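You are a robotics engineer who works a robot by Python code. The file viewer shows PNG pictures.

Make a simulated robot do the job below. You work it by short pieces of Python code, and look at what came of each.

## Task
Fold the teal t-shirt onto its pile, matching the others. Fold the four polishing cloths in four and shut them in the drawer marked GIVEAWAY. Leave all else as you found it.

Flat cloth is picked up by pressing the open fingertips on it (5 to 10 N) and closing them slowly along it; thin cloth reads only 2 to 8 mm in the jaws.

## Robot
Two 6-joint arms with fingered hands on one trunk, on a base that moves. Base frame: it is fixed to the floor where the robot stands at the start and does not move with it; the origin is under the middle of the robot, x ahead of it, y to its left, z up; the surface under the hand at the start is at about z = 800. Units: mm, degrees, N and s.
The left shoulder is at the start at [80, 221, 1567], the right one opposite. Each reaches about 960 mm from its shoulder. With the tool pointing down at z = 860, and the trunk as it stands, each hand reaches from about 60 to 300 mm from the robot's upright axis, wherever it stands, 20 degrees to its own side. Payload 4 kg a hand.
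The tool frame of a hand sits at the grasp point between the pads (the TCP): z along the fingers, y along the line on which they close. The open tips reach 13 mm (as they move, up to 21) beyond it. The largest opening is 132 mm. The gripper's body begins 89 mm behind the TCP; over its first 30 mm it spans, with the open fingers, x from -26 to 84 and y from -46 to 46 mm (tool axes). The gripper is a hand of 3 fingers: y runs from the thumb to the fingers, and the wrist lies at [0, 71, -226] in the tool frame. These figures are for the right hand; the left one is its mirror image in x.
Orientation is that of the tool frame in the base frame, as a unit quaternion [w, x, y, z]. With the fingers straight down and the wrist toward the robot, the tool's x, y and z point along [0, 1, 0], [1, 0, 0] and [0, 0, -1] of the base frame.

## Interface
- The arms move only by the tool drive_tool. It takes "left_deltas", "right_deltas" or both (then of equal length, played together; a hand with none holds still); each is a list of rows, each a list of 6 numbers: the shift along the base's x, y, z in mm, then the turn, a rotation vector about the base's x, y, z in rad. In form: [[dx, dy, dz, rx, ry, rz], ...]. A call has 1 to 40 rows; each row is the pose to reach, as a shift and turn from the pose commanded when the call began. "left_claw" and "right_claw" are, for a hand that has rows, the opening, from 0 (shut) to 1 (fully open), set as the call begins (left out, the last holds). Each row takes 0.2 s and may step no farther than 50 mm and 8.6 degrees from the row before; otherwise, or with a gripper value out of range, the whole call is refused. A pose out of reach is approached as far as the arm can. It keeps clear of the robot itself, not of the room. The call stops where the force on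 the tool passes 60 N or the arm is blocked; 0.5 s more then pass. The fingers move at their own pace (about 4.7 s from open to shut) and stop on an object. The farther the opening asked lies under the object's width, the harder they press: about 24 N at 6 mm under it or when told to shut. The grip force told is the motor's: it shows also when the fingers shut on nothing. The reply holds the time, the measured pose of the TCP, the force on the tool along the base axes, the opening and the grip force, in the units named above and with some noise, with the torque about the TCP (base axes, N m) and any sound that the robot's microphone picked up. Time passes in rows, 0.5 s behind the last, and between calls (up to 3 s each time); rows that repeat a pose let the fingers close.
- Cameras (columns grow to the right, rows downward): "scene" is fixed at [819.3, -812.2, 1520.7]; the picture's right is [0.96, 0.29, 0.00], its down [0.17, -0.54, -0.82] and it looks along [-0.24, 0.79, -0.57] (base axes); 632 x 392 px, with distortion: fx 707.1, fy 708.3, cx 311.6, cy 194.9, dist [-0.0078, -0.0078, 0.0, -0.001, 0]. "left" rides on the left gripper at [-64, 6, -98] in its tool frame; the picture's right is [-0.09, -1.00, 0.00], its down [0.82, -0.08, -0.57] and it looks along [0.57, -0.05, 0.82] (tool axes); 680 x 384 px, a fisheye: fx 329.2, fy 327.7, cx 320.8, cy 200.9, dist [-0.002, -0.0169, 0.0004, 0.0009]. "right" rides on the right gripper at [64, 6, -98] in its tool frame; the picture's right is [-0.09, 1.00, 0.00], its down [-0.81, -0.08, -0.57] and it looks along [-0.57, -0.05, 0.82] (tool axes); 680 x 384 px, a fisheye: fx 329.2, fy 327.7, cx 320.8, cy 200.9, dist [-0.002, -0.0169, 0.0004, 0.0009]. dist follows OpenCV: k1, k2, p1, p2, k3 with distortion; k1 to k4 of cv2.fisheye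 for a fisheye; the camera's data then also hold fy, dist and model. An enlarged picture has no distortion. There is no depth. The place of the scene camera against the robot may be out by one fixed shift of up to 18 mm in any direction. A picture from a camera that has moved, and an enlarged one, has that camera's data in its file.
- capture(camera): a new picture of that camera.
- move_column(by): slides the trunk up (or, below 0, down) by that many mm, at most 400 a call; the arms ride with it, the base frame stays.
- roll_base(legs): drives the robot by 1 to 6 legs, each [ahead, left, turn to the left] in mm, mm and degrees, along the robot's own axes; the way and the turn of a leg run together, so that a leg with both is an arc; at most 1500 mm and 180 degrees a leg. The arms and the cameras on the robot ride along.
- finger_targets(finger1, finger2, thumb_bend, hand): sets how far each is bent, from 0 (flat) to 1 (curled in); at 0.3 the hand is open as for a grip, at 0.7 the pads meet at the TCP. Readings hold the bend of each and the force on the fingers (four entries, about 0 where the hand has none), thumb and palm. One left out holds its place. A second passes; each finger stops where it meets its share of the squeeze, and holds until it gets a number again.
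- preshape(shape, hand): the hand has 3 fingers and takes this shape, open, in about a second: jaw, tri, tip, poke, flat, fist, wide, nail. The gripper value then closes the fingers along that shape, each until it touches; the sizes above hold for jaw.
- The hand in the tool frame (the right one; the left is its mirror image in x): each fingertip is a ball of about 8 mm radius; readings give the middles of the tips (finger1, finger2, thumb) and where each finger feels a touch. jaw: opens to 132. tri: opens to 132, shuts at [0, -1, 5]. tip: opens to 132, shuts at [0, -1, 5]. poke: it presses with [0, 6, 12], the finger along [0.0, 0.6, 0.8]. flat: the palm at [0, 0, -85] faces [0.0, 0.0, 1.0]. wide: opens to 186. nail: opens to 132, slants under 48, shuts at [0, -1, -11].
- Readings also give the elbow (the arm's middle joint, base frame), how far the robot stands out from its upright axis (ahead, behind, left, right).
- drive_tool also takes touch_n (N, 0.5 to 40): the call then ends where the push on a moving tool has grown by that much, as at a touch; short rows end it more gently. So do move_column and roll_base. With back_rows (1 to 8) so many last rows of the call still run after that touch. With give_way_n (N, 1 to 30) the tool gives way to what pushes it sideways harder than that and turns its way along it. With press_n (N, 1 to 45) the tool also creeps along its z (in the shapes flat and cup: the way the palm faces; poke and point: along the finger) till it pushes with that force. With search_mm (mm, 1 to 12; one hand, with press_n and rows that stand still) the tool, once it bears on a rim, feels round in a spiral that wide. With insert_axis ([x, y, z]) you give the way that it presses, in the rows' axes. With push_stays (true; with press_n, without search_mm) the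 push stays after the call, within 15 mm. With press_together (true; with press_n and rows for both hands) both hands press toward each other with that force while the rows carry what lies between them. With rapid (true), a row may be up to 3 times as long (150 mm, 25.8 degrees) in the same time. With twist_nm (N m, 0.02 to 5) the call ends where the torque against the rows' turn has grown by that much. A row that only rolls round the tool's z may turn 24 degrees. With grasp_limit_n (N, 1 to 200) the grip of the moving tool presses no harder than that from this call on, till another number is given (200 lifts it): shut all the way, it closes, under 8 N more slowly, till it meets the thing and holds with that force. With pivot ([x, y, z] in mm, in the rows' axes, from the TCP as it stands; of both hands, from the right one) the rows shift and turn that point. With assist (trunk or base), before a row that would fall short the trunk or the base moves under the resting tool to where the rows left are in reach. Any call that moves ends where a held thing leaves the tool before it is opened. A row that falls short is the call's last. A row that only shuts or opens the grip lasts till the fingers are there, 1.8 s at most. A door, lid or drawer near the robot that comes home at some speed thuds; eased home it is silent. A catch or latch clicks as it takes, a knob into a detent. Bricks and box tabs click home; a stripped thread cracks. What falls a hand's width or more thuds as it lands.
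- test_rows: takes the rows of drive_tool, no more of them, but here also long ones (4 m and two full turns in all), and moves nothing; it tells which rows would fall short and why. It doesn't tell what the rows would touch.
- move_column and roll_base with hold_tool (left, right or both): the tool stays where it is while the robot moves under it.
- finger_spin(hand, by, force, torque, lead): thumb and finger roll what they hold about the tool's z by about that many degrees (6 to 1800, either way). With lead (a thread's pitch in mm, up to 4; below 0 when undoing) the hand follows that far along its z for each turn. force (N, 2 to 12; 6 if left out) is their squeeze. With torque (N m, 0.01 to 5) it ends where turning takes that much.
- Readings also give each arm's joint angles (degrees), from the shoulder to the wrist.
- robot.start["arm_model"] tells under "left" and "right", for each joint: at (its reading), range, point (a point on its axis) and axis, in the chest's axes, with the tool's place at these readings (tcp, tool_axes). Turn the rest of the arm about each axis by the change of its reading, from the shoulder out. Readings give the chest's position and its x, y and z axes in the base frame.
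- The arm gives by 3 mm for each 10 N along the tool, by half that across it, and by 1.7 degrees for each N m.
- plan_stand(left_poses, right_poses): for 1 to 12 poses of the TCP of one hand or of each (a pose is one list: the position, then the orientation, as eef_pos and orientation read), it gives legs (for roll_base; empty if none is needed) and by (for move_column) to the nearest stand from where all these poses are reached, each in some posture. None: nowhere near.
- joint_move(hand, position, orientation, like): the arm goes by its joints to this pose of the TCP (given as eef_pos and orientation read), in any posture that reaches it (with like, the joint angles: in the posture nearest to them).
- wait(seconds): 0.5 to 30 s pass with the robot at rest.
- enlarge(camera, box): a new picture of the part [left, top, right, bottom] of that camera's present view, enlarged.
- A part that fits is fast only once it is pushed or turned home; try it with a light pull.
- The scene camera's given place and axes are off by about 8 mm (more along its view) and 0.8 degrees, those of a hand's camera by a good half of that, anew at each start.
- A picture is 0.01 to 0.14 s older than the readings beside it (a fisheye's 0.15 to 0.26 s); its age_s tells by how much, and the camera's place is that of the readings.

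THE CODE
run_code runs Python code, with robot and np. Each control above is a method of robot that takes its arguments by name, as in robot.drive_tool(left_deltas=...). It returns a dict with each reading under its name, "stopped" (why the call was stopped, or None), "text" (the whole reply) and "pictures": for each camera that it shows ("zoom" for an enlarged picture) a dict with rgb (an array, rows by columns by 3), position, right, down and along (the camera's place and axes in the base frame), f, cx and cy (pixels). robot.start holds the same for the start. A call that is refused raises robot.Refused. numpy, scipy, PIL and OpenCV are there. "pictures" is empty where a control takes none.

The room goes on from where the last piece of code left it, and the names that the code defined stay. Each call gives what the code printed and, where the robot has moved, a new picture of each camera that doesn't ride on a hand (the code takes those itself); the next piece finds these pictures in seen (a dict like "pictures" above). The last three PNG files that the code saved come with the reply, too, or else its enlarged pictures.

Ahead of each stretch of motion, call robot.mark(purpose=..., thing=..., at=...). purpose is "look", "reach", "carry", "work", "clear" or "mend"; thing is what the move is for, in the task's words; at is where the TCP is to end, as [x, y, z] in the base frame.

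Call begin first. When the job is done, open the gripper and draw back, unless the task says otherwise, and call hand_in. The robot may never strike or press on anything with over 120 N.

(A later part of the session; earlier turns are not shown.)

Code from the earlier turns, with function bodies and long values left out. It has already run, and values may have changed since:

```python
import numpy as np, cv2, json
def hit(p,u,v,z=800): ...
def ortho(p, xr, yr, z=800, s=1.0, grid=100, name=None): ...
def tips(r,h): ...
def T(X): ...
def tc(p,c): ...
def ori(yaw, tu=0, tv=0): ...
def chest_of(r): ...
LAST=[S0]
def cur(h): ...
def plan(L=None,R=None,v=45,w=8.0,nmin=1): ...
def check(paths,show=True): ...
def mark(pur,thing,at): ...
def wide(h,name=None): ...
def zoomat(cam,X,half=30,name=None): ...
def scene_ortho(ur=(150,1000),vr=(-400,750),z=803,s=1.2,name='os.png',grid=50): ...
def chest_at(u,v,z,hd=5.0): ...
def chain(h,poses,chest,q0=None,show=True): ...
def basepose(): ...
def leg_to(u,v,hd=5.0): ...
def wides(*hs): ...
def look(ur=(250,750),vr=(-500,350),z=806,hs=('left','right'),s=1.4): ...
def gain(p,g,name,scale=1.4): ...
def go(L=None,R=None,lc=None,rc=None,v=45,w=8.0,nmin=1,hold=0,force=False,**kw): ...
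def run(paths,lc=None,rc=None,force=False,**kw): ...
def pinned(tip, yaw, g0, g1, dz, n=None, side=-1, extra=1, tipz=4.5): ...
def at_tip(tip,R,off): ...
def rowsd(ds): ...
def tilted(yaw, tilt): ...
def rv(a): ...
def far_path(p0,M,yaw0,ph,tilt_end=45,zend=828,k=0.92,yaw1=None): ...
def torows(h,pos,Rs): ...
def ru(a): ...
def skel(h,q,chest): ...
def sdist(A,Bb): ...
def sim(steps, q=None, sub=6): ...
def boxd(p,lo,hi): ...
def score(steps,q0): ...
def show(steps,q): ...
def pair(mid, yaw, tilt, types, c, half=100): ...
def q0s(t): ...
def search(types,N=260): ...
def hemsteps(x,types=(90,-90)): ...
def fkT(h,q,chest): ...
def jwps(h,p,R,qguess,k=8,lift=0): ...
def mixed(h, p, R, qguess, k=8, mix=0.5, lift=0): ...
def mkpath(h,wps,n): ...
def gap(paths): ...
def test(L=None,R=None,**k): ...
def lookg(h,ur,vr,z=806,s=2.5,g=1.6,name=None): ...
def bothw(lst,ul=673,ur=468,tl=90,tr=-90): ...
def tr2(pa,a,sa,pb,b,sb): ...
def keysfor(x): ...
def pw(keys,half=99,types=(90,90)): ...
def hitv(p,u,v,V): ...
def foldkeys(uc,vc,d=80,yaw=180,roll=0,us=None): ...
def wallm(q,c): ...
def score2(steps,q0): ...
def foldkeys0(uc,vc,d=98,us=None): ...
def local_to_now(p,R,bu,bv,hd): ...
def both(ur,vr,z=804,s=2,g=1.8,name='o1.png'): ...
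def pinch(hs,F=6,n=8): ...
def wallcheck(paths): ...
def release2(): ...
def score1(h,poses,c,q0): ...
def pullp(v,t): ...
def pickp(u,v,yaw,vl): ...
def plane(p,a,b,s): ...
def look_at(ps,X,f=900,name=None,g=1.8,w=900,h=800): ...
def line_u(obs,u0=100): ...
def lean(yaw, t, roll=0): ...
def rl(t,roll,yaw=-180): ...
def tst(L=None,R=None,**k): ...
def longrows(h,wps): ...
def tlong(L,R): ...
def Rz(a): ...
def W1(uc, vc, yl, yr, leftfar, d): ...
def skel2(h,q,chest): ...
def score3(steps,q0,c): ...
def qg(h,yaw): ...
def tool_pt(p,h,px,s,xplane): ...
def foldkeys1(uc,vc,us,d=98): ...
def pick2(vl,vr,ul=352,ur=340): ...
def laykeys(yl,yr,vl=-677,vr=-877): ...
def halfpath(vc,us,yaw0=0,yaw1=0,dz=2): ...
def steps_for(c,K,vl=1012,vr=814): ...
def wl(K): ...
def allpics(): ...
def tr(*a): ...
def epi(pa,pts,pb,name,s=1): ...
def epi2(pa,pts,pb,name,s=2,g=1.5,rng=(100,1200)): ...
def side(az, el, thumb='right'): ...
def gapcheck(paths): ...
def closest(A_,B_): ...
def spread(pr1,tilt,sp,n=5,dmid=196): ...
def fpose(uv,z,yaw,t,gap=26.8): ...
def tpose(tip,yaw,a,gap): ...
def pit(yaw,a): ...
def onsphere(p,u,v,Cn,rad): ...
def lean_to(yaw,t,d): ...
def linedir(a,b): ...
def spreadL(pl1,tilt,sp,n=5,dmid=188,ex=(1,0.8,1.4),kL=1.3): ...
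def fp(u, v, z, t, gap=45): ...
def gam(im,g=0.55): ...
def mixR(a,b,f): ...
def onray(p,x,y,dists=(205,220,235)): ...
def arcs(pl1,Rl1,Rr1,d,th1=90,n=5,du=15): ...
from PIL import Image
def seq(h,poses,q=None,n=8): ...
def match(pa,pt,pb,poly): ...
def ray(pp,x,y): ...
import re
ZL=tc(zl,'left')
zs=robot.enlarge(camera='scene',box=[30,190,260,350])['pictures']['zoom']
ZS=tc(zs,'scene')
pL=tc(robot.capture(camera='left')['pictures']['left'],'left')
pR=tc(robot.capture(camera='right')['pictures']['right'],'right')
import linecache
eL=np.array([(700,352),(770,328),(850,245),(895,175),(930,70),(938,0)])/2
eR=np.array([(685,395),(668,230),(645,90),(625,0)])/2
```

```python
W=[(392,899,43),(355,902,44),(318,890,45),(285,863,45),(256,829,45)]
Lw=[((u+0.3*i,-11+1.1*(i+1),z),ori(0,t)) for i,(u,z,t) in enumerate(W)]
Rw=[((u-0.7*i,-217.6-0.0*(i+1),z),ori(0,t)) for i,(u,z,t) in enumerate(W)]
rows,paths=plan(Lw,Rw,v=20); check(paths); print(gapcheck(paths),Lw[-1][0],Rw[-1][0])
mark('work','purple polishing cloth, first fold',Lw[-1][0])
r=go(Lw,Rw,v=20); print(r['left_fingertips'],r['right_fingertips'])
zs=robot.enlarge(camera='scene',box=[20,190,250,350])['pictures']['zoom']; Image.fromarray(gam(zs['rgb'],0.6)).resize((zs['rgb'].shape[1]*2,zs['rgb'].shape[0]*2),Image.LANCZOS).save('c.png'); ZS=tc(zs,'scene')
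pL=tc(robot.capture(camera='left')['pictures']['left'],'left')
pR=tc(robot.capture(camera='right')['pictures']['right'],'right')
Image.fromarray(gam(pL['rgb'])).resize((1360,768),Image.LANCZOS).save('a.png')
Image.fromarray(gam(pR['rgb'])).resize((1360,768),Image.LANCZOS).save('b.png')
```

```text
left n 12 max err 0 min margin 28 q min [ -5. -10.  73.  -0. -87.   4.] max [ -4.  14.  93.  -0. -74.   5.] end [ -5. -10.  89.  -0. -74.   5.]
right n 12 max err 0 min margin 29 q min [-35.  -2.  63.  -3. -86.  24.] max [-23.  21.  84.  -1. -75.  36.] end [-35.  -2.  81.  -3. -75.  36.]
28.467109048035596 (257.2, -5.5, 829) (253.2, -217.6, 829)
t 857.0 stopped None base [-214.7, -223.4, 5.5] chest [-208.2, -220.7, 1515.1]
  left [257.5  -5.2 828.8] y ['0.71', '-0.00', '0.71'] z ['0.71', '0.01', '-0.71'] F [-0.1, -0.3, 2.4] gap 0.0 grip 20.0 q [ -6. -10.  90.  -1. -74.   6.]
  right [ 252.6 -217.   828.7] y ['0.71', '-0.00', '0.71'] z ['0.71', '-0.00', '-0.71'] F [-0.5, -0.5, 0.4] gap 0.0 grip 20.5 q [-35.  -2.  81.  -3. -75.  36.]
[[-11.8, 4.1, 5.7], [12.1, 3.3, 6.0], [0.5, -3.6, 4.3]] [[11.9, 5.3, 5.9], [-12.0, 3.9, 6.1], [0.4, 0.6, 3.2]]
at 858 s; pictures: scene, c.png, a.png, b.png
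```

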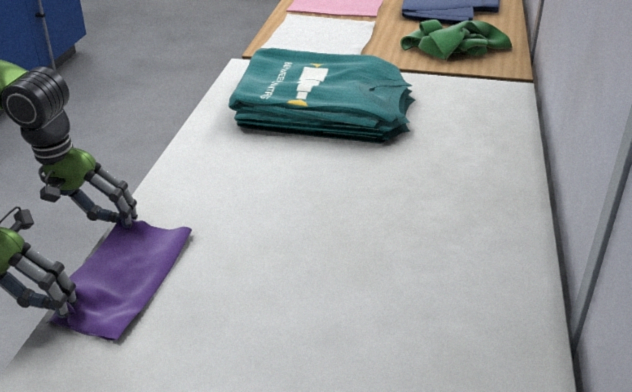

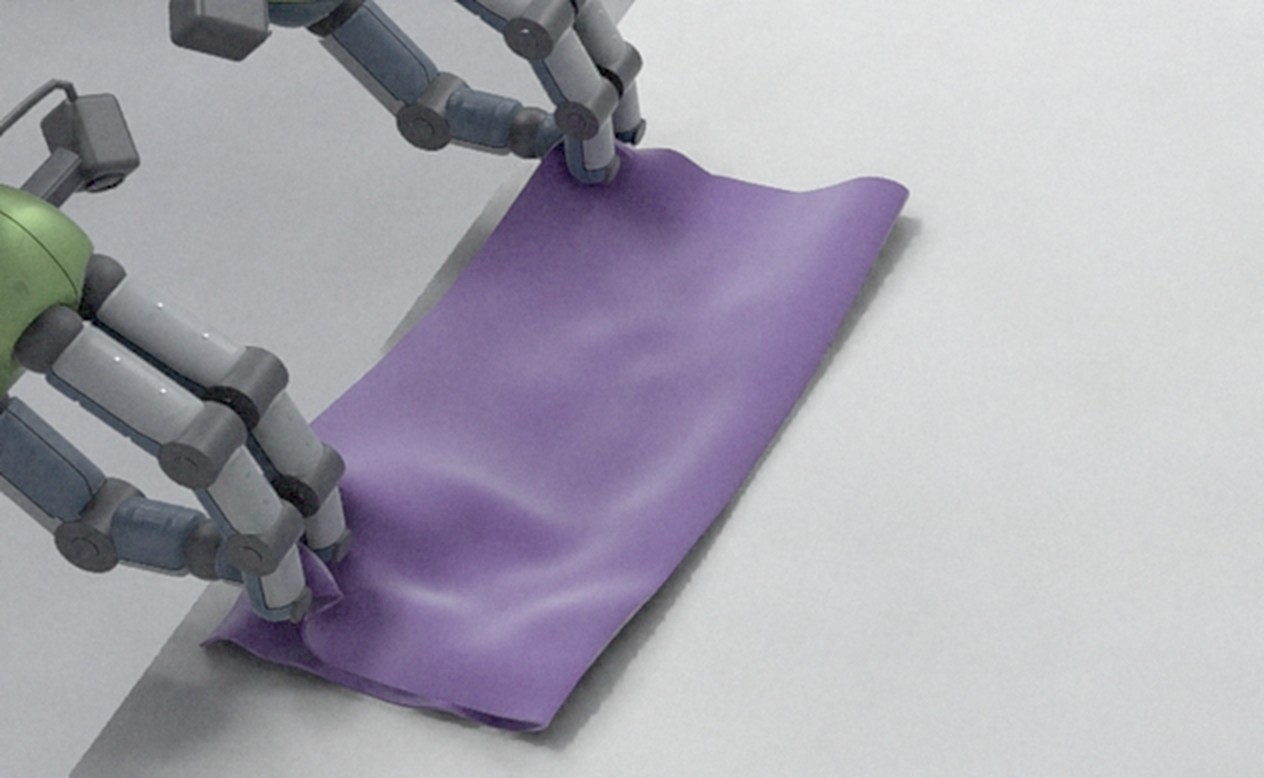

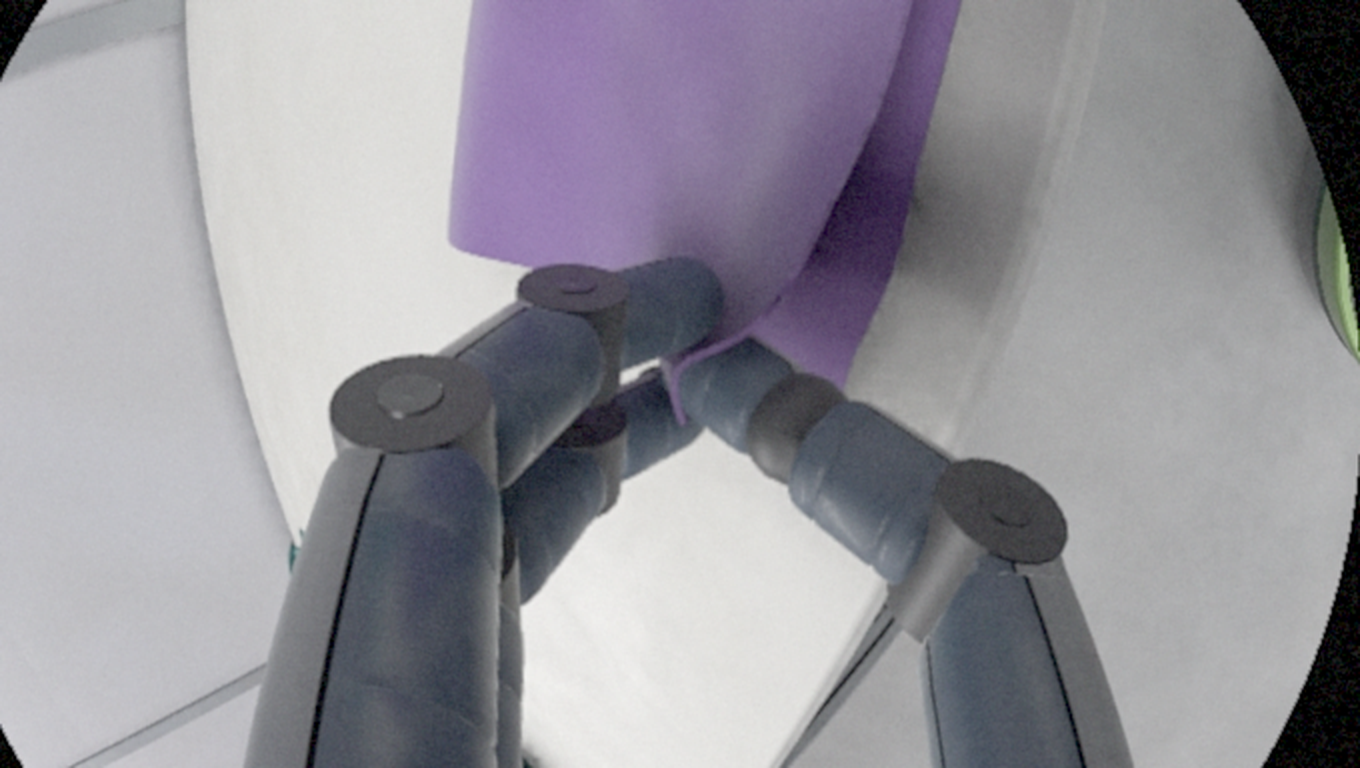

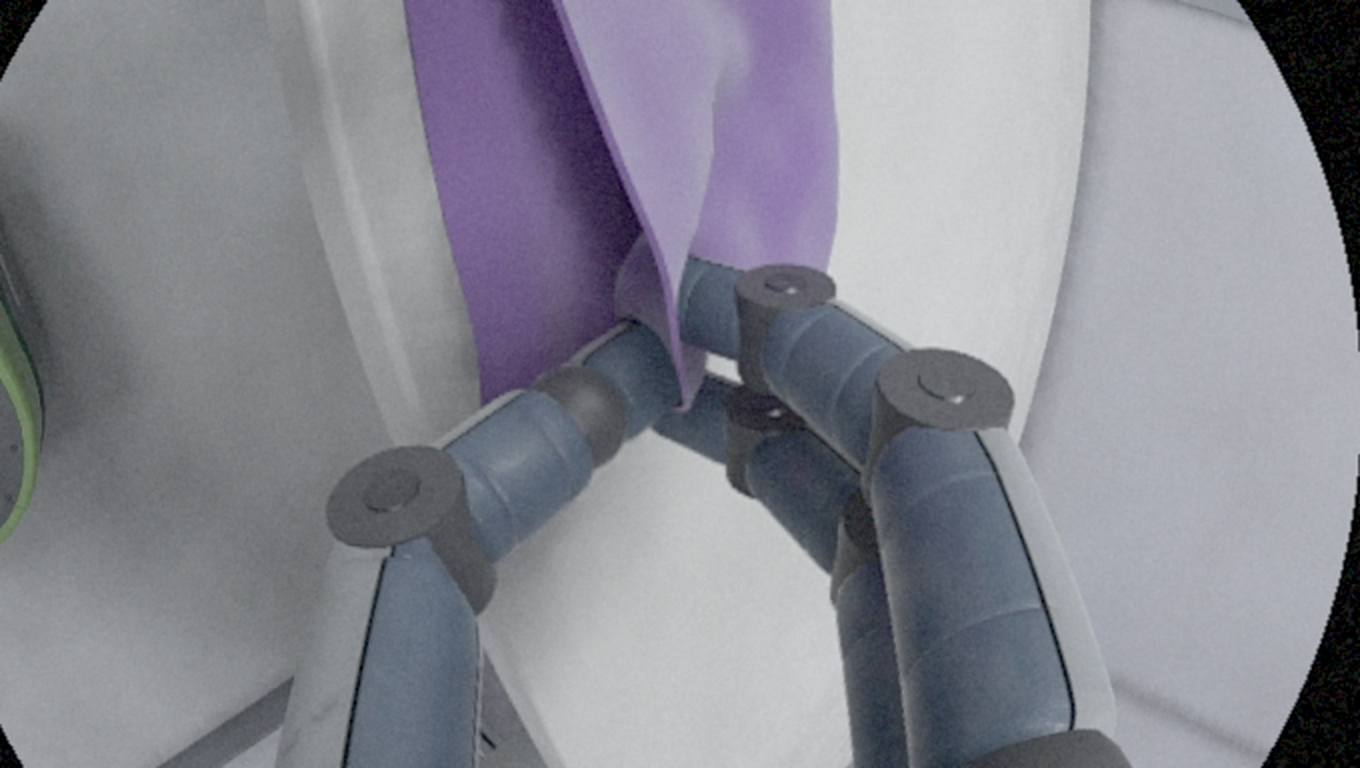

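```python
for q in [(550,724),(660,582),(780,425),(908,190)]: print(hit(ZS,q[0]/2,q[1]/2,807).round(1))
print(hit(ZS,101,322,802).round(1))
for q in [(450,238),(470,30)]: print('L',hit(pL,q[0]/2,q[1]/2,808).round(1))
for q in [(838,190),(830,20)]: print('R',hit(pR,q[0]/2,q[1]/2,808).round(1))
eL=np.array([(700,352),(750,335),(800,275),(850,175),(890,70),(912,0)])/2
eR=np.array([(682,400),(668,275),(620,160),(560,0)])/2
for pt in [(540,162),(490,240),(440,305),(385,357),(312,425)]:
    s,X,q=match(ZS,(pt[0]/2,pt[1]/2),pL,eL); s2,X2,q2=match(ZS,(pt[0]/2,pt[1]/2),pR,eR); print(pt,X.round(),round(s,1),'|',X2.round(),round(s2,1))
```

```text
[ 345.3 -243.4  807. ]
[ 353.4 -183.1  807. ]
[ 362.9 -109.4  807. ]
[361.9  14.8 807. ]
[ 229.3 -228.6  802. ]
L [371.6  11.7 808. ]
L [360.4 -54.  808. ]
R [ 356.4 -214.3  808. ]
R [ 352.7 -161.5  808. ]
(540, 162) [246. -20. 828.] 0.1 | [ 260. -120.  862.] 93.1
(490, 240) [241. -52. 818.] 0.1 | [ 256. -129.  850.] 65.7
(440, 305) [237. -75. 811.] 9.1 | [ 252. -137.  841.] 41.4
(385, 357) [232. -83. 803.] 32.2 | [ 245. -145.  836.] 19.0
(312, 425) [224. -94. 793.] 62.2 | [ 241. -169.  837.] 0.1
at 858 s; pictures: none, as the robot has not moved
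```

```python
pl,_=cur('left'); pr,_=cur('right')
K=[([-1.5,0,3],43,2),([-8,0,5],39,4),([-24,0,8],35,5.5),([-42,0,22],33,7),([-52,0,55],33,8.5)]
mark('clear','purple polishing cloth',pr+K[-1][0])
r=go([(pl+d,ori(0,t),s) for d,t,s in K],[(pr+d,ori(0,t),s) for d,t,s in K],lc=0.22,rc=0.22,nmin=9)
WR=tc(wide('right'),'right'); WL=tc(wide('left'),'left')
S1=tc(zoomat('scene',[300,-115,810],half=90),'scene'); Image.fromarray(gam(S1['rgb'],0.6)).resize((1264,778),Image.LANCZOS).save('c.png')
a=ortho(WL,(180,420),(-300,50),z=806,s=2,grid=50); b=ortho(WR,(180,420),(-300,50),z=806,s=2,grid=50)
Image.fromarray(gam(np.hstack([a,b]),0.6)).save('a.png')
Image.fromarray(gam(ortho(S1,(180,420),(-300,50),z=805,s=2.5,grid=50),0.6)).save('b.png')
```

```text
t 860.6 stopped None base [-214.7, -223.4, 5.5] chest [-208.4, -220.7, 1515.1]
  left [205.6  -5.  883.8] y ['0.84', '-0.00', '0.54'] z ['0.54', '-0.00', '-0.84'] F [0.0, -0.3, 1.7] gap 28.9 grip 0.1 q [ -5. -14. 105.   1. -98.   4.]
  right [ 200.8 -217.8  883.9] y ['0.84', '-0.00', '0.54'] z ['0.54', '0.00', '-0.84'] F [-0.9, -0.1, 0.2] gap 28.8 grip 0.1 q [-35.  -5.  97.   4. -98.  36.]
at 861 s; pictures: scene, c.png, a.png, b.png
```

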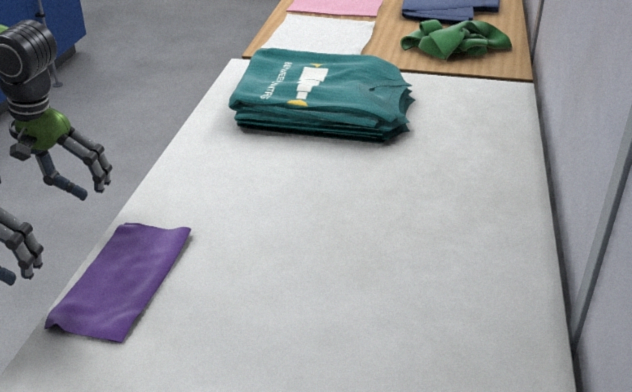

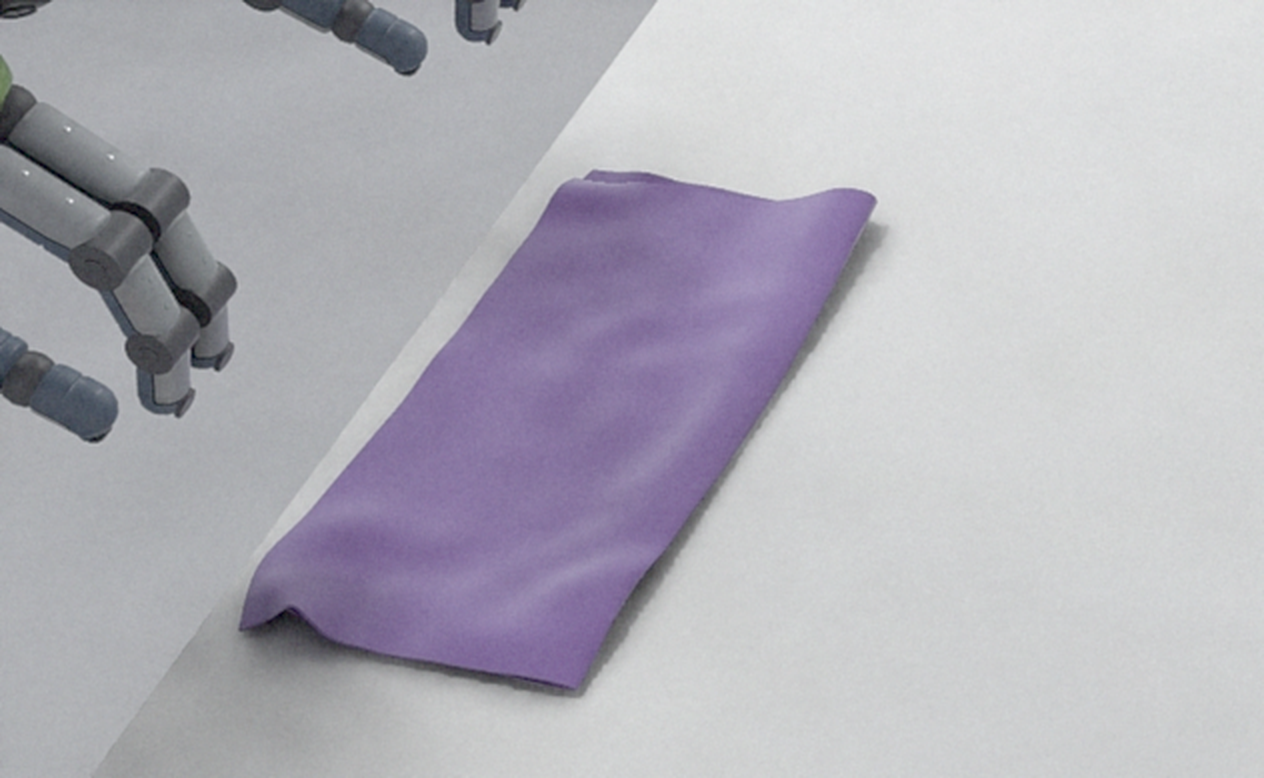

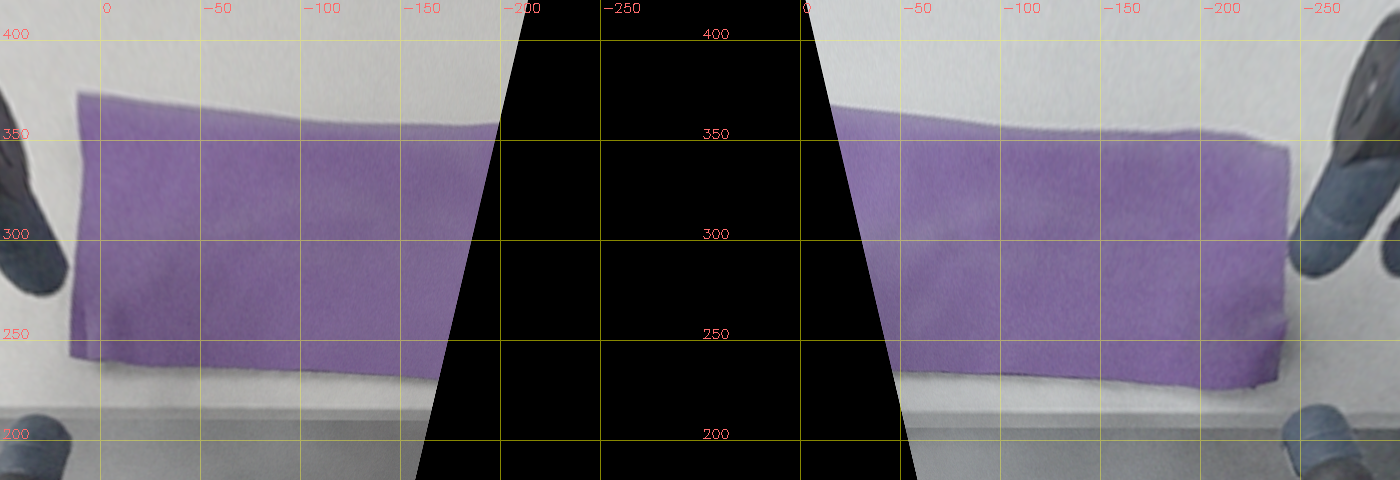

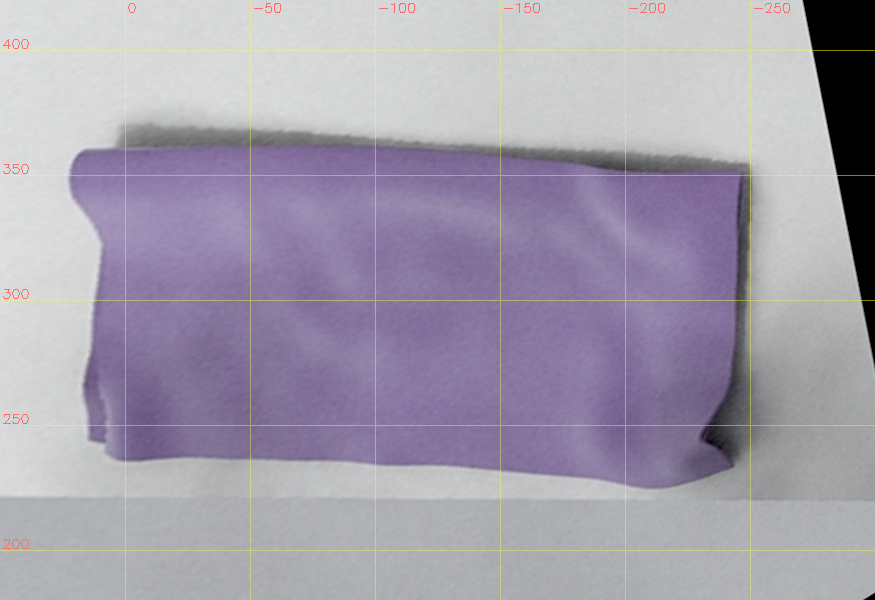

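```python
ks=sorted([k for k in linecache.cache if re.fullmatch(r'code\d+',k)],key=lambda s:int(s[4:]))
vv=-862
def laypath(vv,yaw,s=1):
    return [([245,vv,950],rl(10,0,yaw)),([160,vv,940],rl(14,2*s,yaw)),([148,vv,868],rl(20,5*s,yaw)),([168,vv,822],rl(24,6*s,yaw)),([192,vv,806],rl(25,6*s,yaw)),([167,vv,764],rl(30,5*s,yaw)),([144,vv,734],rl(33,3*s,yaw)),([119,vv,702],rl(35,0,yaw)),([104,vv,706],rl(33,0,yaw)),([96,vv,711],rl(15,0,yaw)),([58,vv,716],rl(6,0,yaw)),([95,vv,810],rl(16,0,yaw))]
c=chest_of(LAST[0])
for ypin in (-93,87):
    print('pinch yaw',ypin)
    q=chain('right',[([240,-180,870],ori(ypin/3,20)),([280,-140,850],ori(ypin*2/3,8)),([297,-116,820],ori(ypin)),([297,-116,950],ori(ypin))],c)
    sg=np.sign(ypin)
    for bv in (-600,-680):
        y=vv-bv
        q2=chain('right',[([280,-200+y*0.3,950],rl(4,0,sg*120)),([260,-200+y*0.7,950],rl(7,0,sg*150)),([245,-200+y,950],rl(10,0,sg*180))],c,q)
        print(' stand',bv); chain('right',laypath(vv,sg*180),chest_at(-222,bv,1515),q2)
```

```text
[ 297 -116  820] [-28.  24.  47.  42. -56. 102.] e 0 m 45 elbow [  18. -333. 1190.] wrist [ 293. -187. 1046.]
   right [ 297 -116  950] [-28.  19.  78.  35. -76. 119.] e 0 m 39 elbow [ -11. -348. 1174.] wrist [ 293. -187. 1176.]
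   right [ 280. -279.  950.] [-12.   1. 100.  29. -71. 129.] e 0 m 43 elbow [-106. -413. 1141.] wrist [ 229. -340. 1173.]
   right [ 260. -383.  950.] [ -0.  -9. 110.  21. -60. 145.] e 0 m 27 elbow [-171. -423. 1139.] wrist [ 172. -419. 1166.]
   right [ 245 -462  950] [  8. -14. 113.   8. -50. 170.] e 0 m 2 elbow [-204. -415. 1142.] wrist [ 136. -462. 1160.]
 stand -600
   right [ 245 -862  950] [  8. -15. 114.   8. -50. 169.] e 0 m 3 elbow [-204. -813. 1143.] wrist [ 136. -862. 1160.]
   right [ 160 -862  940] [ 15. -30. 121.  20. -40. 157.] e 0 m 15 elbow [-295. -782. 1171.] wrist [  37. -869. 1142.]
   right [ 148 -862  868] [ 21. -31. 107.  50. -27. 127.] e 0 m 35 elbow [-297. -763. 1174.] wrist [   4. -878. 1055.]
   right [ 168 -862  822] [ 21. -27.  94.  76. -22. 101.] e 0 m 39 elbow [-271. -774. 1163.] wrist [  12. -881.  998.]
   right [ 192 -862  806] [ 18. -22.  88.  83. -19.  94.] e 0 m 44 elbow [-249. -787. 1154.] wrist [  33. -880.  980.]
   right [ 167 -862  764] [ 22. -22.  76. 121. -26.  53.] e 0 m 43 elbow [-245. -782. 1153.] wrist [  -7. -876.  923.]
   right [ 144 -862  734] [ 25. -21.  66. 134. -35.  36.] e 0 m 30 elbow [-236. -780. 1151.] wrist [ -38. -870.  884.]
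   right [ 119 -862  702] [ 28. -18.  53. 140. -45.  23.] e 0 m 24 elbow [-216. -783. 1147.] wrist [ -68. -862.  846.]
   right [ 104 -862  706] [ 32. -21.  58. 133. -43.  28.] e 0 m 31 elbow [-230. -769. 1151.] wrist [ -78. -862.  857.]
   right [  96 -862  711] [ 20. -24.  74.  99. -16.  69.] e 0 m 42 elbow [-257. -781. 1157.] wrist [ -31. -862.  911.]
   right [  58 -862  716] [ 21. -27.  81.  56. -18. 111.] e 0 m 39 elbow [-275. -773. 1164.] wrist [ -36. -862.  933.]
   right [  95 -862  810] [ 20. -34.  99.  57. -20. 113.] e 0 m 32 elbow [-313. -759. 1183.] wrist [ -35. -862. 1007.]
   right [ 280. -255.  950.] [-15.   2.  99.  28. -69. 132.] e 0 m 40 elbow [-101. -409. 1142.] wrist [ 229. -316. 1173.]
   right [ 260. -327.  950.] [-10.  -8. 109.  14. -57. 156.] e 0 m 16 elbow [-166. -425. 1139.] wrist [ 172. -363. 1166.]
   right [ 245 -382  950] [ -8. -14. 113.  -8. -50. 173.] e 66 m -1 elbow [-201. -430. 1142.] wrist [ 139. -381. 1163.]
 stand -680
   right [ 245 -862  950] [ -8. -14. 114.  -8. -50. 173.] e 66 m -1 elbow [-202. -909. 1142.] wrist [ 139. -861. 1163.]
   right [ 160 -862  940] [-10. -30. 122. -11. -39. 173.] e 89 m -1 elbow [-297. -928. 1171.] wrist [  41. -868. 1147.]
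   right [ 148 -862  868] [ -9. -32. 110. -17. -19. 173.] e 124 m -1 elbow [-311. -928. 1177.] wrist [  11. -875. 1067.]
   right [ 168 -862  822] [-17. -27. 102. -47. -17. 173.] e 254 m -1 elbow [-276. -942. 1164.] wrist [  30. -845. 1040.]
   right [ 192 -862  806] [-19. -23.  97. -54. -18. 173.] e 283 m -1 elbow [-249. -937. 1154.] wrist [  53. -832. 1028.]
   right [ 167 -862  764] [-51. -15.  81. -85. -45. 173.] e 447 m -1 elbow [-184. -947. 1143.] wrist [   5. -717.  970.]
   right [ 144 -862  734] [-67.  -1.  50. -92. -61. 173.] e 526 m -1 elbow [-133. -870. 1140.] wrist [ -41. -652.  890.]
   right [ 119 -862  702] [-85.  20.   1. -98. -76. 173.] e 622 m -1 elbow [-133. -738. 1176.] wrist [-125. -652.  843.]
   right [ 104 -862  706] [-84.  12.  19. -92. -69. 173.] e 589 m -1 elbow [-134. -788. 1156.] wrist [-119. -645.  844.]
   right [  96 -862  711] [-48. -17.  79. -67. -41. 173.] e 386 m -1 elbow [-193. -953. 1145.] wrist [  -2. -742.  951.]
   right [  58 -862  716] [-34. -23.  87. -49. -32. 173.] e 292 m -1 elbow [-241. -965. 1156.] wrist [  -2. -804.  968.]
   right [  95 -862  810] [-34. -30. 105. -52. -36. 173.] e 281 m -1 elbow [-275. -987. 1172.] wrist [  -9. -809. 1046.]
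pinch yaw 87
   right [ 240 -180  870] [ -36.   13.   74.   -5. -110.   10.] e 0 m 5 elbow [ -51. -349. 1160.] wrist [ 221. -146. 1103.]
   right [ 280 -140  850] [ -38.   35.   36.  -17. -103.  -16.] e 0 m 12 elbow [  42. -271. 1229.] wrist [ 286.  -80. 1079.]
   right [ 297 -116  820] [-40.  49.   6. -27. -84. -37.] e 31 m 4 elbow [  84. -226. 1296.] wrist [ 281.  -62. 1065.]
   right [ 297 -116  950] [ -41.   78.    1. -114. -116.  173.] e 667 m -1 elbow [ 129. -173. 1473.] wrist [ 374.   45. 1370.]
   right [ 280. -279.  950.] [-24.  21.  80. -41. -92. 173.] e 335 m -1 elbow [   7. -351. 1181.] wrist [ 319. -210. 1212.]
   right [ 260. -383.  950.] [-13.  -3. 108. -29. -69. 173.] e 203 m -1 elbow [-131. -418. 1139.] wrist [ 201. -341. 1190.]
   right [ 245 -462  950] [  8. -14. 113.   8. -50. 170.] e 0 m 2 elbow [-204. -415. 1142.] wrist [ 136. -462. 1160.]
 stand -600
   right [ 245 -862  950] [  8. -15. 114.   8. -50. 169.] e 0 m 3 elbow [-204. -813. 1143.] wrist [ 136. -862. 1160.]
   right [ 160 -862  940] [ 15. -30. 121.  20. -40. 157.] e 0 m 15 elbow [-295. -782. 1171.] wrist [  37. -869. 1142.]
   right [ 148 -862  868] [ 21. -31. 107.  50. -27. 127.] e 0 m 35 elbow [-297. -763. 1174.] wrist [   4. -878. 1055.]
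   right [ 168 -862  822] [ 21. -27.  94.  76. -22. 101.] e 0 m 39 elbow [-271. -774. 1163.] wrist [  12. -881.  998.]
   right [ 192 -862  806] [ 18. -22.  88.  83. -19.  94.] e 0 m 44 elbow [-249. -787. 1154.] wrist [  33. -880.  980.]
   right [ 167 -862  764] [ 22. -22.  76. 121. -26.  53.] e 0 m 43 elbow [-245. -782. 1153.] wrist [  -7. -876.  923.]
   right [ 144 -862  734] [ 25. -21.  66. 134. -35.  36.] e 0 m 30 elbow [-236. -780. 1151.] wrist [ -38. -870.  884.]
   right [ 119 -862  702] [ 28. -18.  53. 140. -45.  23.] e 0 m 24 elbow [-216. -783. 1147.] wrist [ -68. -862.  846.]
   right [ 104 -862  706] [ 32. -21.  58. 133. -43.  28.] e 0 m 31 elbow [-230. -769. 1151.] wrist [ -78. -862.  857.]
   right [  96 -862  711] [ 20. -24.  74.  99. -16.  69.] e 0 m 42 elbow [-257. -781. 1157.] wrist [ -31. -862.  911.]
   right [  58 -862  716] [ 21. -27.  81.  56. -18. 111.] e 0 m 39 elbow [-275. -773. 1164.] wrist [ -36. -862.  933.]
   right [  95 -862  810] [ 20. -34.  99.  57. -20. 113.] e 0 m 32 elbow [-313. -759. 1183.] wrist [ -35. -862. 1007.]
   right [ 280. -255.  950.] [-26.  24.  76. -42. -93. 173.] e 345 m -1 elbow [  19. -337. 1190.] wrist [ 325. -182. 1213.]
   right [ 260. -327.  950.] [-21.   1. 104. -34. -74. 173.] e 231 m -1 elbow [-107. -405. 1142.] wrist [ 209. -279. 1195.]
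   right [ 245 -382  950] [ -8. -14. 113.  -8. -50. 173.] e 66 m -1 elbow [-201. -430. 1142.] wrist [ 139. -381. 1163.]
 stand -680
   right [ 245 -862  950] [ -8. -14. 114.  -8. -50. 173.] e 66 m -1 elbow [-202. -909. 1142.] wrist [ 139. -861. 1163.]
   right [ 160 -862  940] [-10. -30. 122. -11. -39. 173.] e 89 m -1 elbow [-297. -928. 1171.] wrist [  41. -868. 1147.]
   right [ 148 -862  868] [ -9. -32. 110. -17. -19. 173.] e 124 m -1 elbow [-311. -928. 1177.] wrist [  11. -875. 1067.]
   right [ 168 -862  822] [-17. -27. 102. -47. -17. 173.] e 254 m -1 elbow [-276. -942. 1164.] wrist [  30. -845. 1040.]
   right [ 192 -862  806] [-19. -23.  97. -54. -18. 173.] e 283 m -1 elbow [-249. -937. 1154.] wrist [  53. -832. 1028.]
   right [ 167 -862  764] [-51. -15.  81. -85. -45. 173.] e 447 m -1 elbow [-184. -947. 1143.] wrist [   5. -717.  970.]
   right [ 144 -862  734] [-67.  -1.  50. -92. -61. 173.] e 526 m -1 elbow [-133. -870. 1140.] wrist [ -41. -652.  890.]
   right [ 119 -862  702] [-85.  20.   1. -98. -76. 173.] e 622 m -1 elbow [-133. -738. 1176.] wrist [-125. -652.  843.]
   right [ 104 -862  706] [-84.  12.  19. -92. -68. 173.] e 637 m -1 elbow [-135. -786. 1157.] wrist [-119. -645.  843.]
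   right [  96 -862  711] [-48. -17.  79. -67. -41. 173.] e 386 m -1 elbow [-193. -953. 1145.] wrist [  -2. -743.  951.]
   right [  58 -862  716] [-34. -23.  87. -49. -32. 173.] e 292 m -1 elbow [-241. -965. 1156.] wrist [  -2. -804.  968.]
   right [  95 -862  810] [-34. -30. 105. -52. -36. 173.] e 281 m -1 elbow [-275. -987. 1172.] wrist [  -9. -809. 1046.]
at 861 s; pictures: none, as the robot has not moved
```

```python
Rw=[([235,-180,880],ori(-35,20)),([282,-132,856],ori(-75,6)),([297,-116,834],ori(-93,0)),([297,-116,820],ori(-93,0))]
Lw=[([165,20,941],ori(0,45))]
rows,paths=plan(Lw,Rw,30,8); check(paths); g=gapcheck(paths); print(g); assert g>10
mark('reach','purple polishing cloth',[297,-116,816])
r=go(Lw,Rw,rc=45/132,v=30,w=8)
WR=tc(wide('right'),'right')
Image.fromarray(gam(ortho(WR,(180,420),(-300,50),z=804,s=2.5,grid=50),0.6)).save('a.png')
print([T(x).round(1) for x in tips(r,'right')])
```

```text
left n 15 max err 0 min margin 17 q min [ -5. -27. 105.  -0. -98.  -0.] max [ -0. -13. 121.   1. -89.   4.] end [ -0. -27. 121.  -0. -89.  -0.]
right n 15 max err 0 min margin 17 q min [-35.  -3.  47.   6. -98.  38.] max [-27.  24.  95.  42. -56. 104.] end [-28.  24.  47.  42. -56. 102.]
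31.894575929330657
t 864.5 stopped None base [-214.7, -223.4, 5.5] chest [-208.1, -220.3, 1515.1]
  left [164.9  20.  940.9] y ['0.71', '0.00', '0.71'] z ['0.71', '0.00', '-0.71'] F [0.3, -0.3, 1.9] gap 28.9 grip 0.1 q [ -0. -28. 122.  -0. -89.   0.]
  right [ 297.1 -115.2  819.9] y ['-0.05', '-1.00', '0.00'] z ['0.00', '0.00', '-1.00'] F [0.1, -0.3, 0.8] gap 44.4 grip 0.1 q [-28.  24.  49.  41. -56. 103.]
[array([ 307.5, -147.1,  813.8]), array([ 283.4, -145.5,  814.2]), array([298.8, -84.1, 816.1])]
at 865 s; pictures: scene, a.png
```

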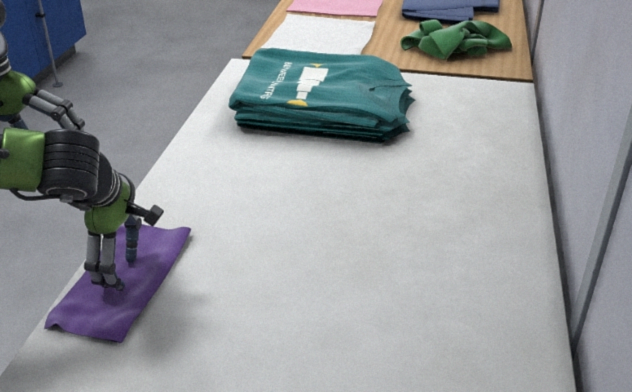

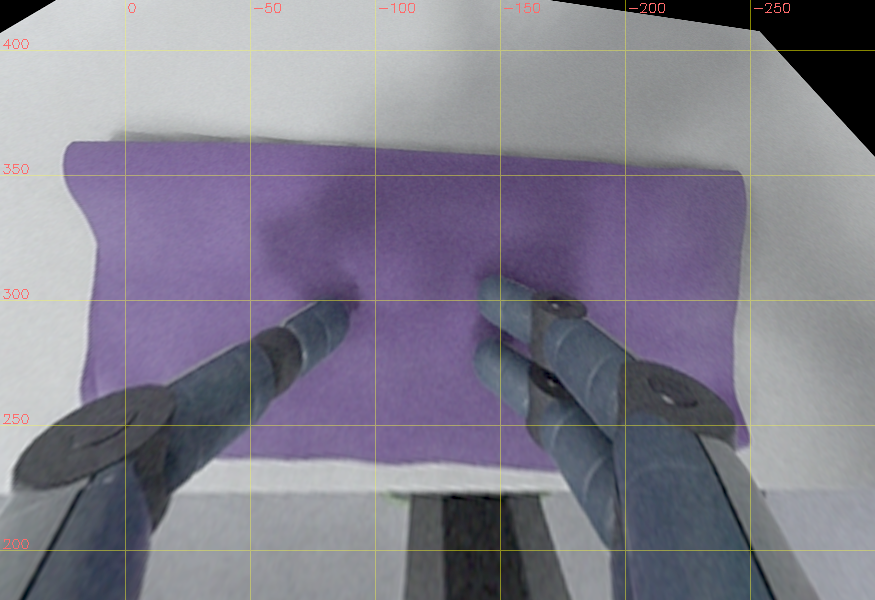

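```python
mark('work','purple polishing cloth, second fold',[297,-116,815])
r=pinch(['right'],F=6,n=10)
WR=tc(wide('right'),'right')
Image.fromarray(gam(ortho(WR,(180,420),(-300,50),z=804,s=2.5,grid=50),0.6)).save('a.png')
S1=tc(zoomat('scene',[300,-115,810],half=70),'scene'); Image.fromarray(gam(S1['rgb'],0.6)).resize((1264,778),Image.LANCZOS).save('c.png')
```

```text
press [2.2] [np.float64(816.2)]
press [7.9] [np.float64(815.6)]
t 871.5 stopped None base [-214.7, -223.4, 5.5] chest [-208.7, -220.6, 1515.1]
  left [164.9  19.3 941.5] y ['0.71', '-0.00', '0.71'] z ['0.71', '0.00', '-0.71'] F [0.0, -0.2, 1.6] gap 28.9 grip 0.1 q [ -0. -28. 122.  -0. -89.   0.]
  right [ 297.5 -115.5  815.6] y ['-0.05', '-1.00', '-0.00'] z ['0.00', '0.00', '-1.00'] F [-0.3, -1.4, 5.8] gap 0.0 grip 20.1 q [-28.  24.  47.  42. -56. 102.]
right [[12.3, 4.0, 5.4], [-12.2, 6.0, 5.2], [0.0, -7.6, 3.8]]
at 872 s; pictures: scene, a.png, c.png
```

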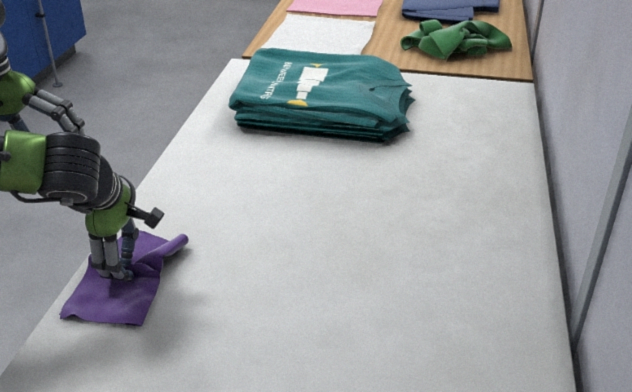

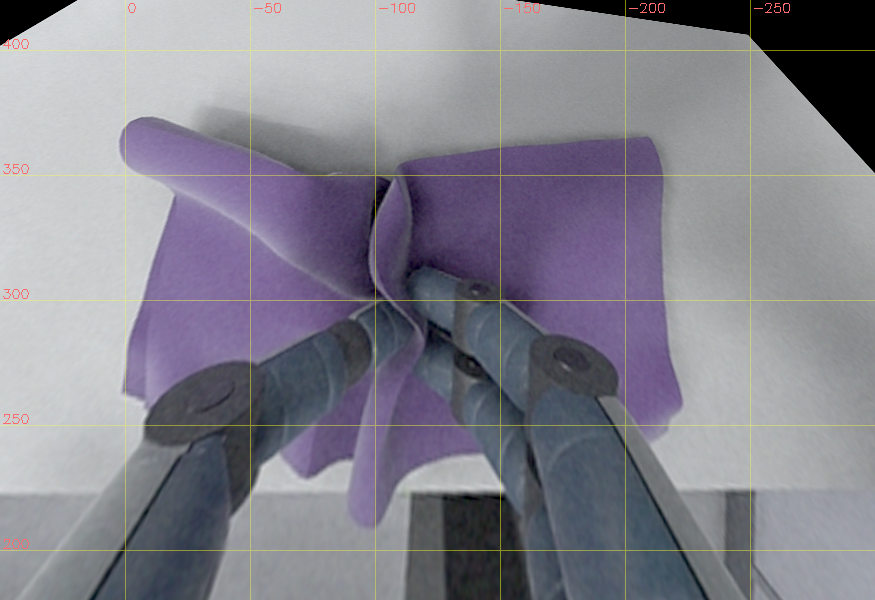

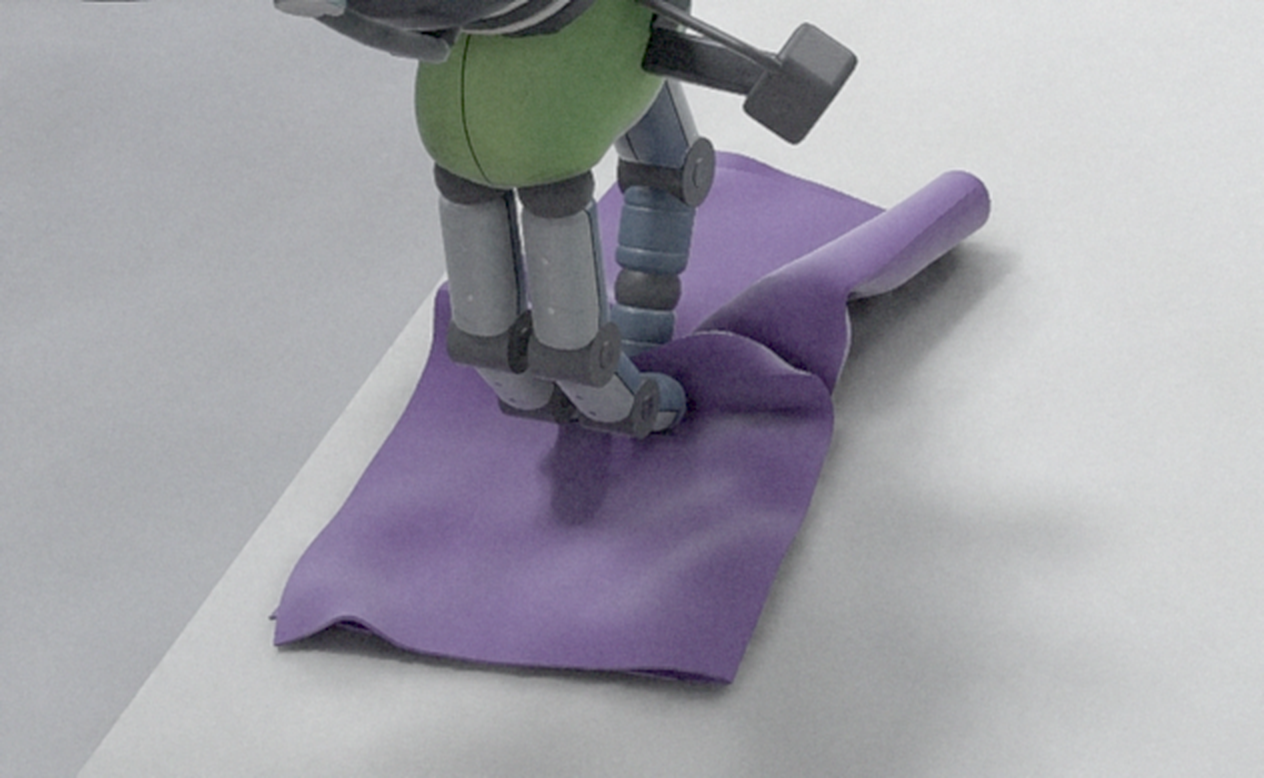

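```python
Rw=[([297,-116,870],ori(-93,0)),([297,-116,950],ori(-95,0))]
mark('work','purple polishing cloth, second fold',[297,-116,950])
r=go(None,Rw,v=18,w=8); print(r['right_fingertips'])
FR=tc(robot.capture(camera='right')['pictures']['right'],'right'); WR=tc(wide('right'),'right')
VR=look_at([WR,FR],[297,-116,890],f=700,name='a.png',g=1.5)
S1=tc(zoomat('scene',[297,-116,890],half=75),'scene'); Image.fromarray(gam(S1['rgb'],0.6)).resize((1264,778),Image.LANCZOS).save('c.png')
FL=tc(robot.capture(camera='left')['pictures']['left'],'left'); WL=tc(wide('left'),'left')
VL=look_at([WL,FL],[297,-116,890],f=1400,name='b.png',g=1.5)
```

```text
t 873.9 stopped None base [-214.7, -223.4, 5.5] chest [-208.2, -220.3, 1515.1]
  left [165.   19.5 941.3] y ['0.71', '-0.00', '0.71'] z ['0.71', '0.00', '-0.71'] F [-0.3, -0.3, 1.5] gap 28.9 grip 0.2 q [ -0. -28. 122.  -0. -89.   0.]
  right [ 296.8 -116.2  947.4] y ['-0.08', '-1.00', '-0.00'] z ['-0.00', '0.00', '-1.00'] F [0.0, -0.7, 0.0] gap 0.0 grip 20.1 q [-28.  18.  79.  34. -75. 120.]
[[12.3, 4.0, 5.4], [-12.2, 6.0, 5.2], [0.0, -7.6, 3.8]]
at 875 s; pictures: scene, a.png, c.png, b.png
```

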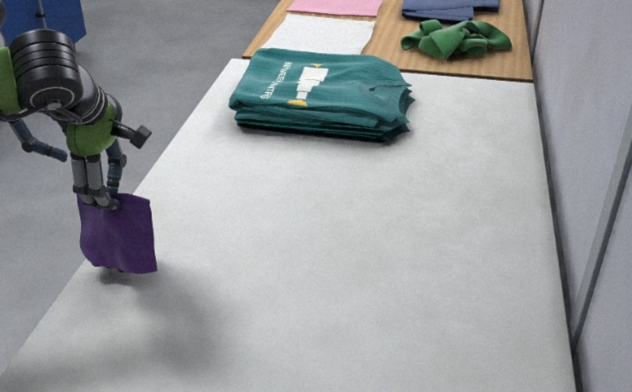

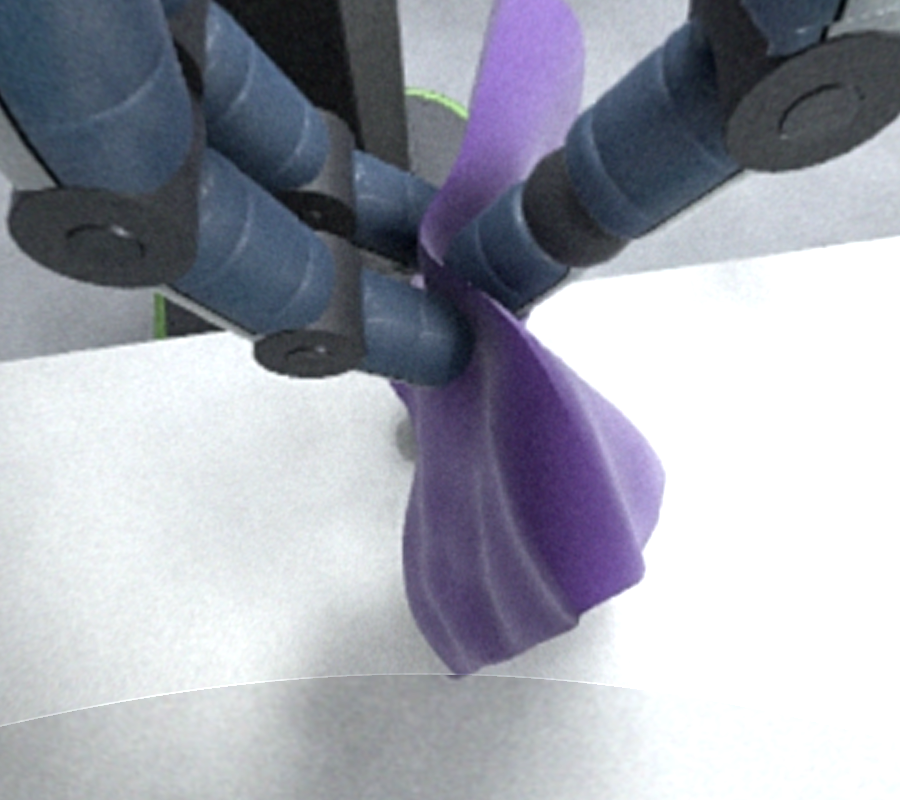

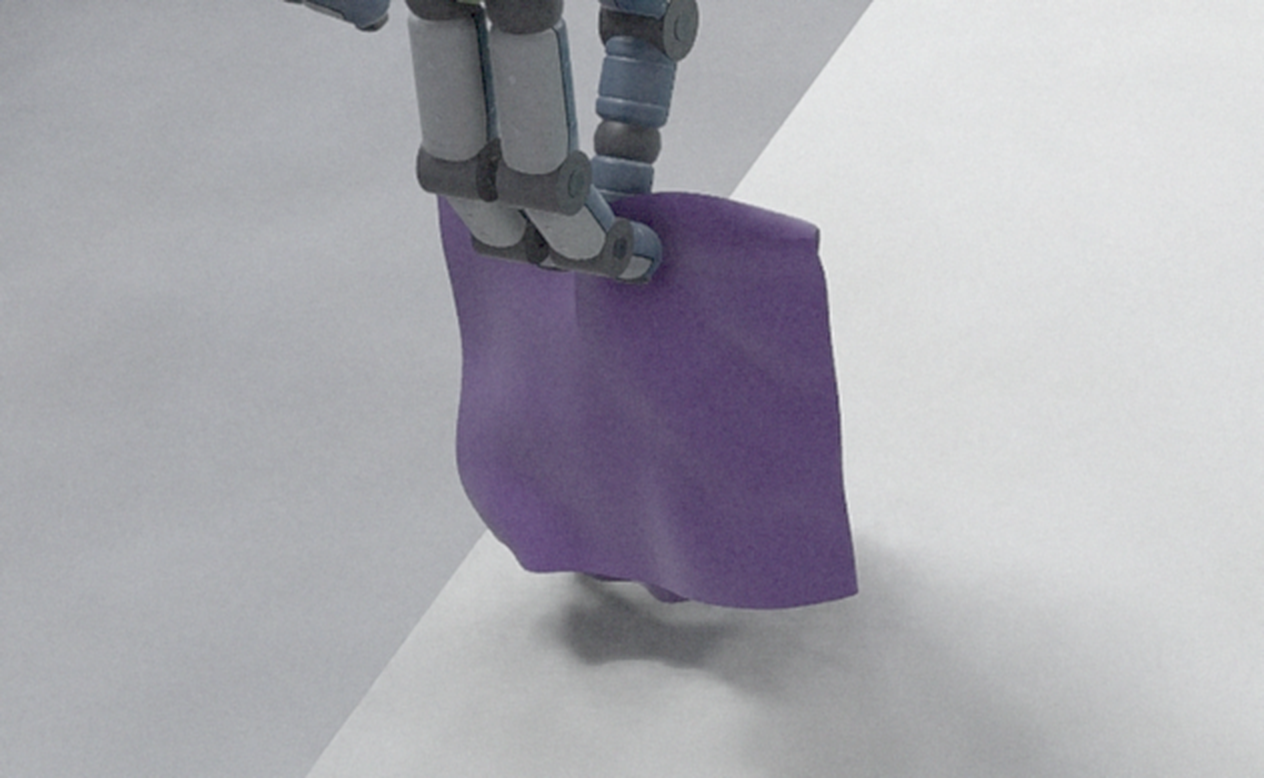

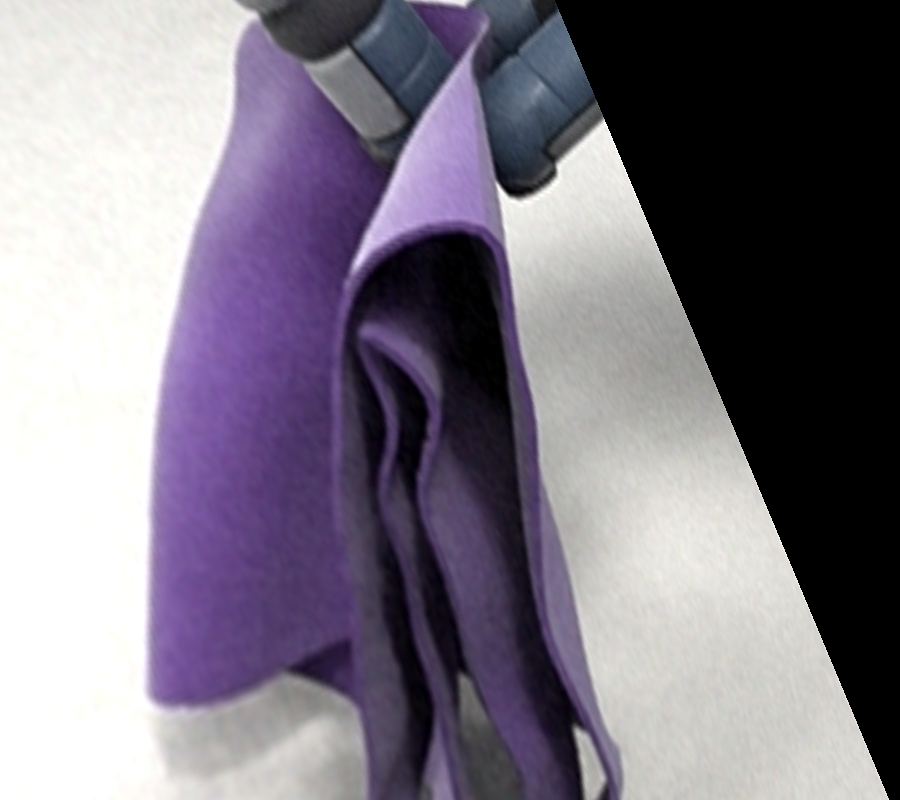

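```python
ZL=tc(zoomat('left',[260,-116,880],half=110),'left')
VL=look_at([ZL,FL],[255,-116,880],f=800,name='b.png',g=1.7,w=900,h=900)
print(cur('left'),ZL['position'])
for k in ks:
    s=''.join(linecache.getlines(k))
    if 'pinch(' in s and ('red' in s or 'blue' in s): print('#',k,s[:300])
```

```text
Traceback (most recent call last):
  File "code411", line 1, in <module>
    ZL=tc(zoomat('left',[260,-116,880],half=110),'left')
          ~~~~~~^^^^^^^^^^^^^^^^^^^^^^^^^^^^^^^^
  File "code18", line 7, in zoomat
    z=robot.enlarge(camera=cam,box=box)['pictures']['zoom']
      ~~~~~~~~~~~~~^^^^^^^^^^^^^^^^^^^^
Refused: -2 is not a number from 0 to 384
at 878 s; pictures: none, as the robot has not moved
```

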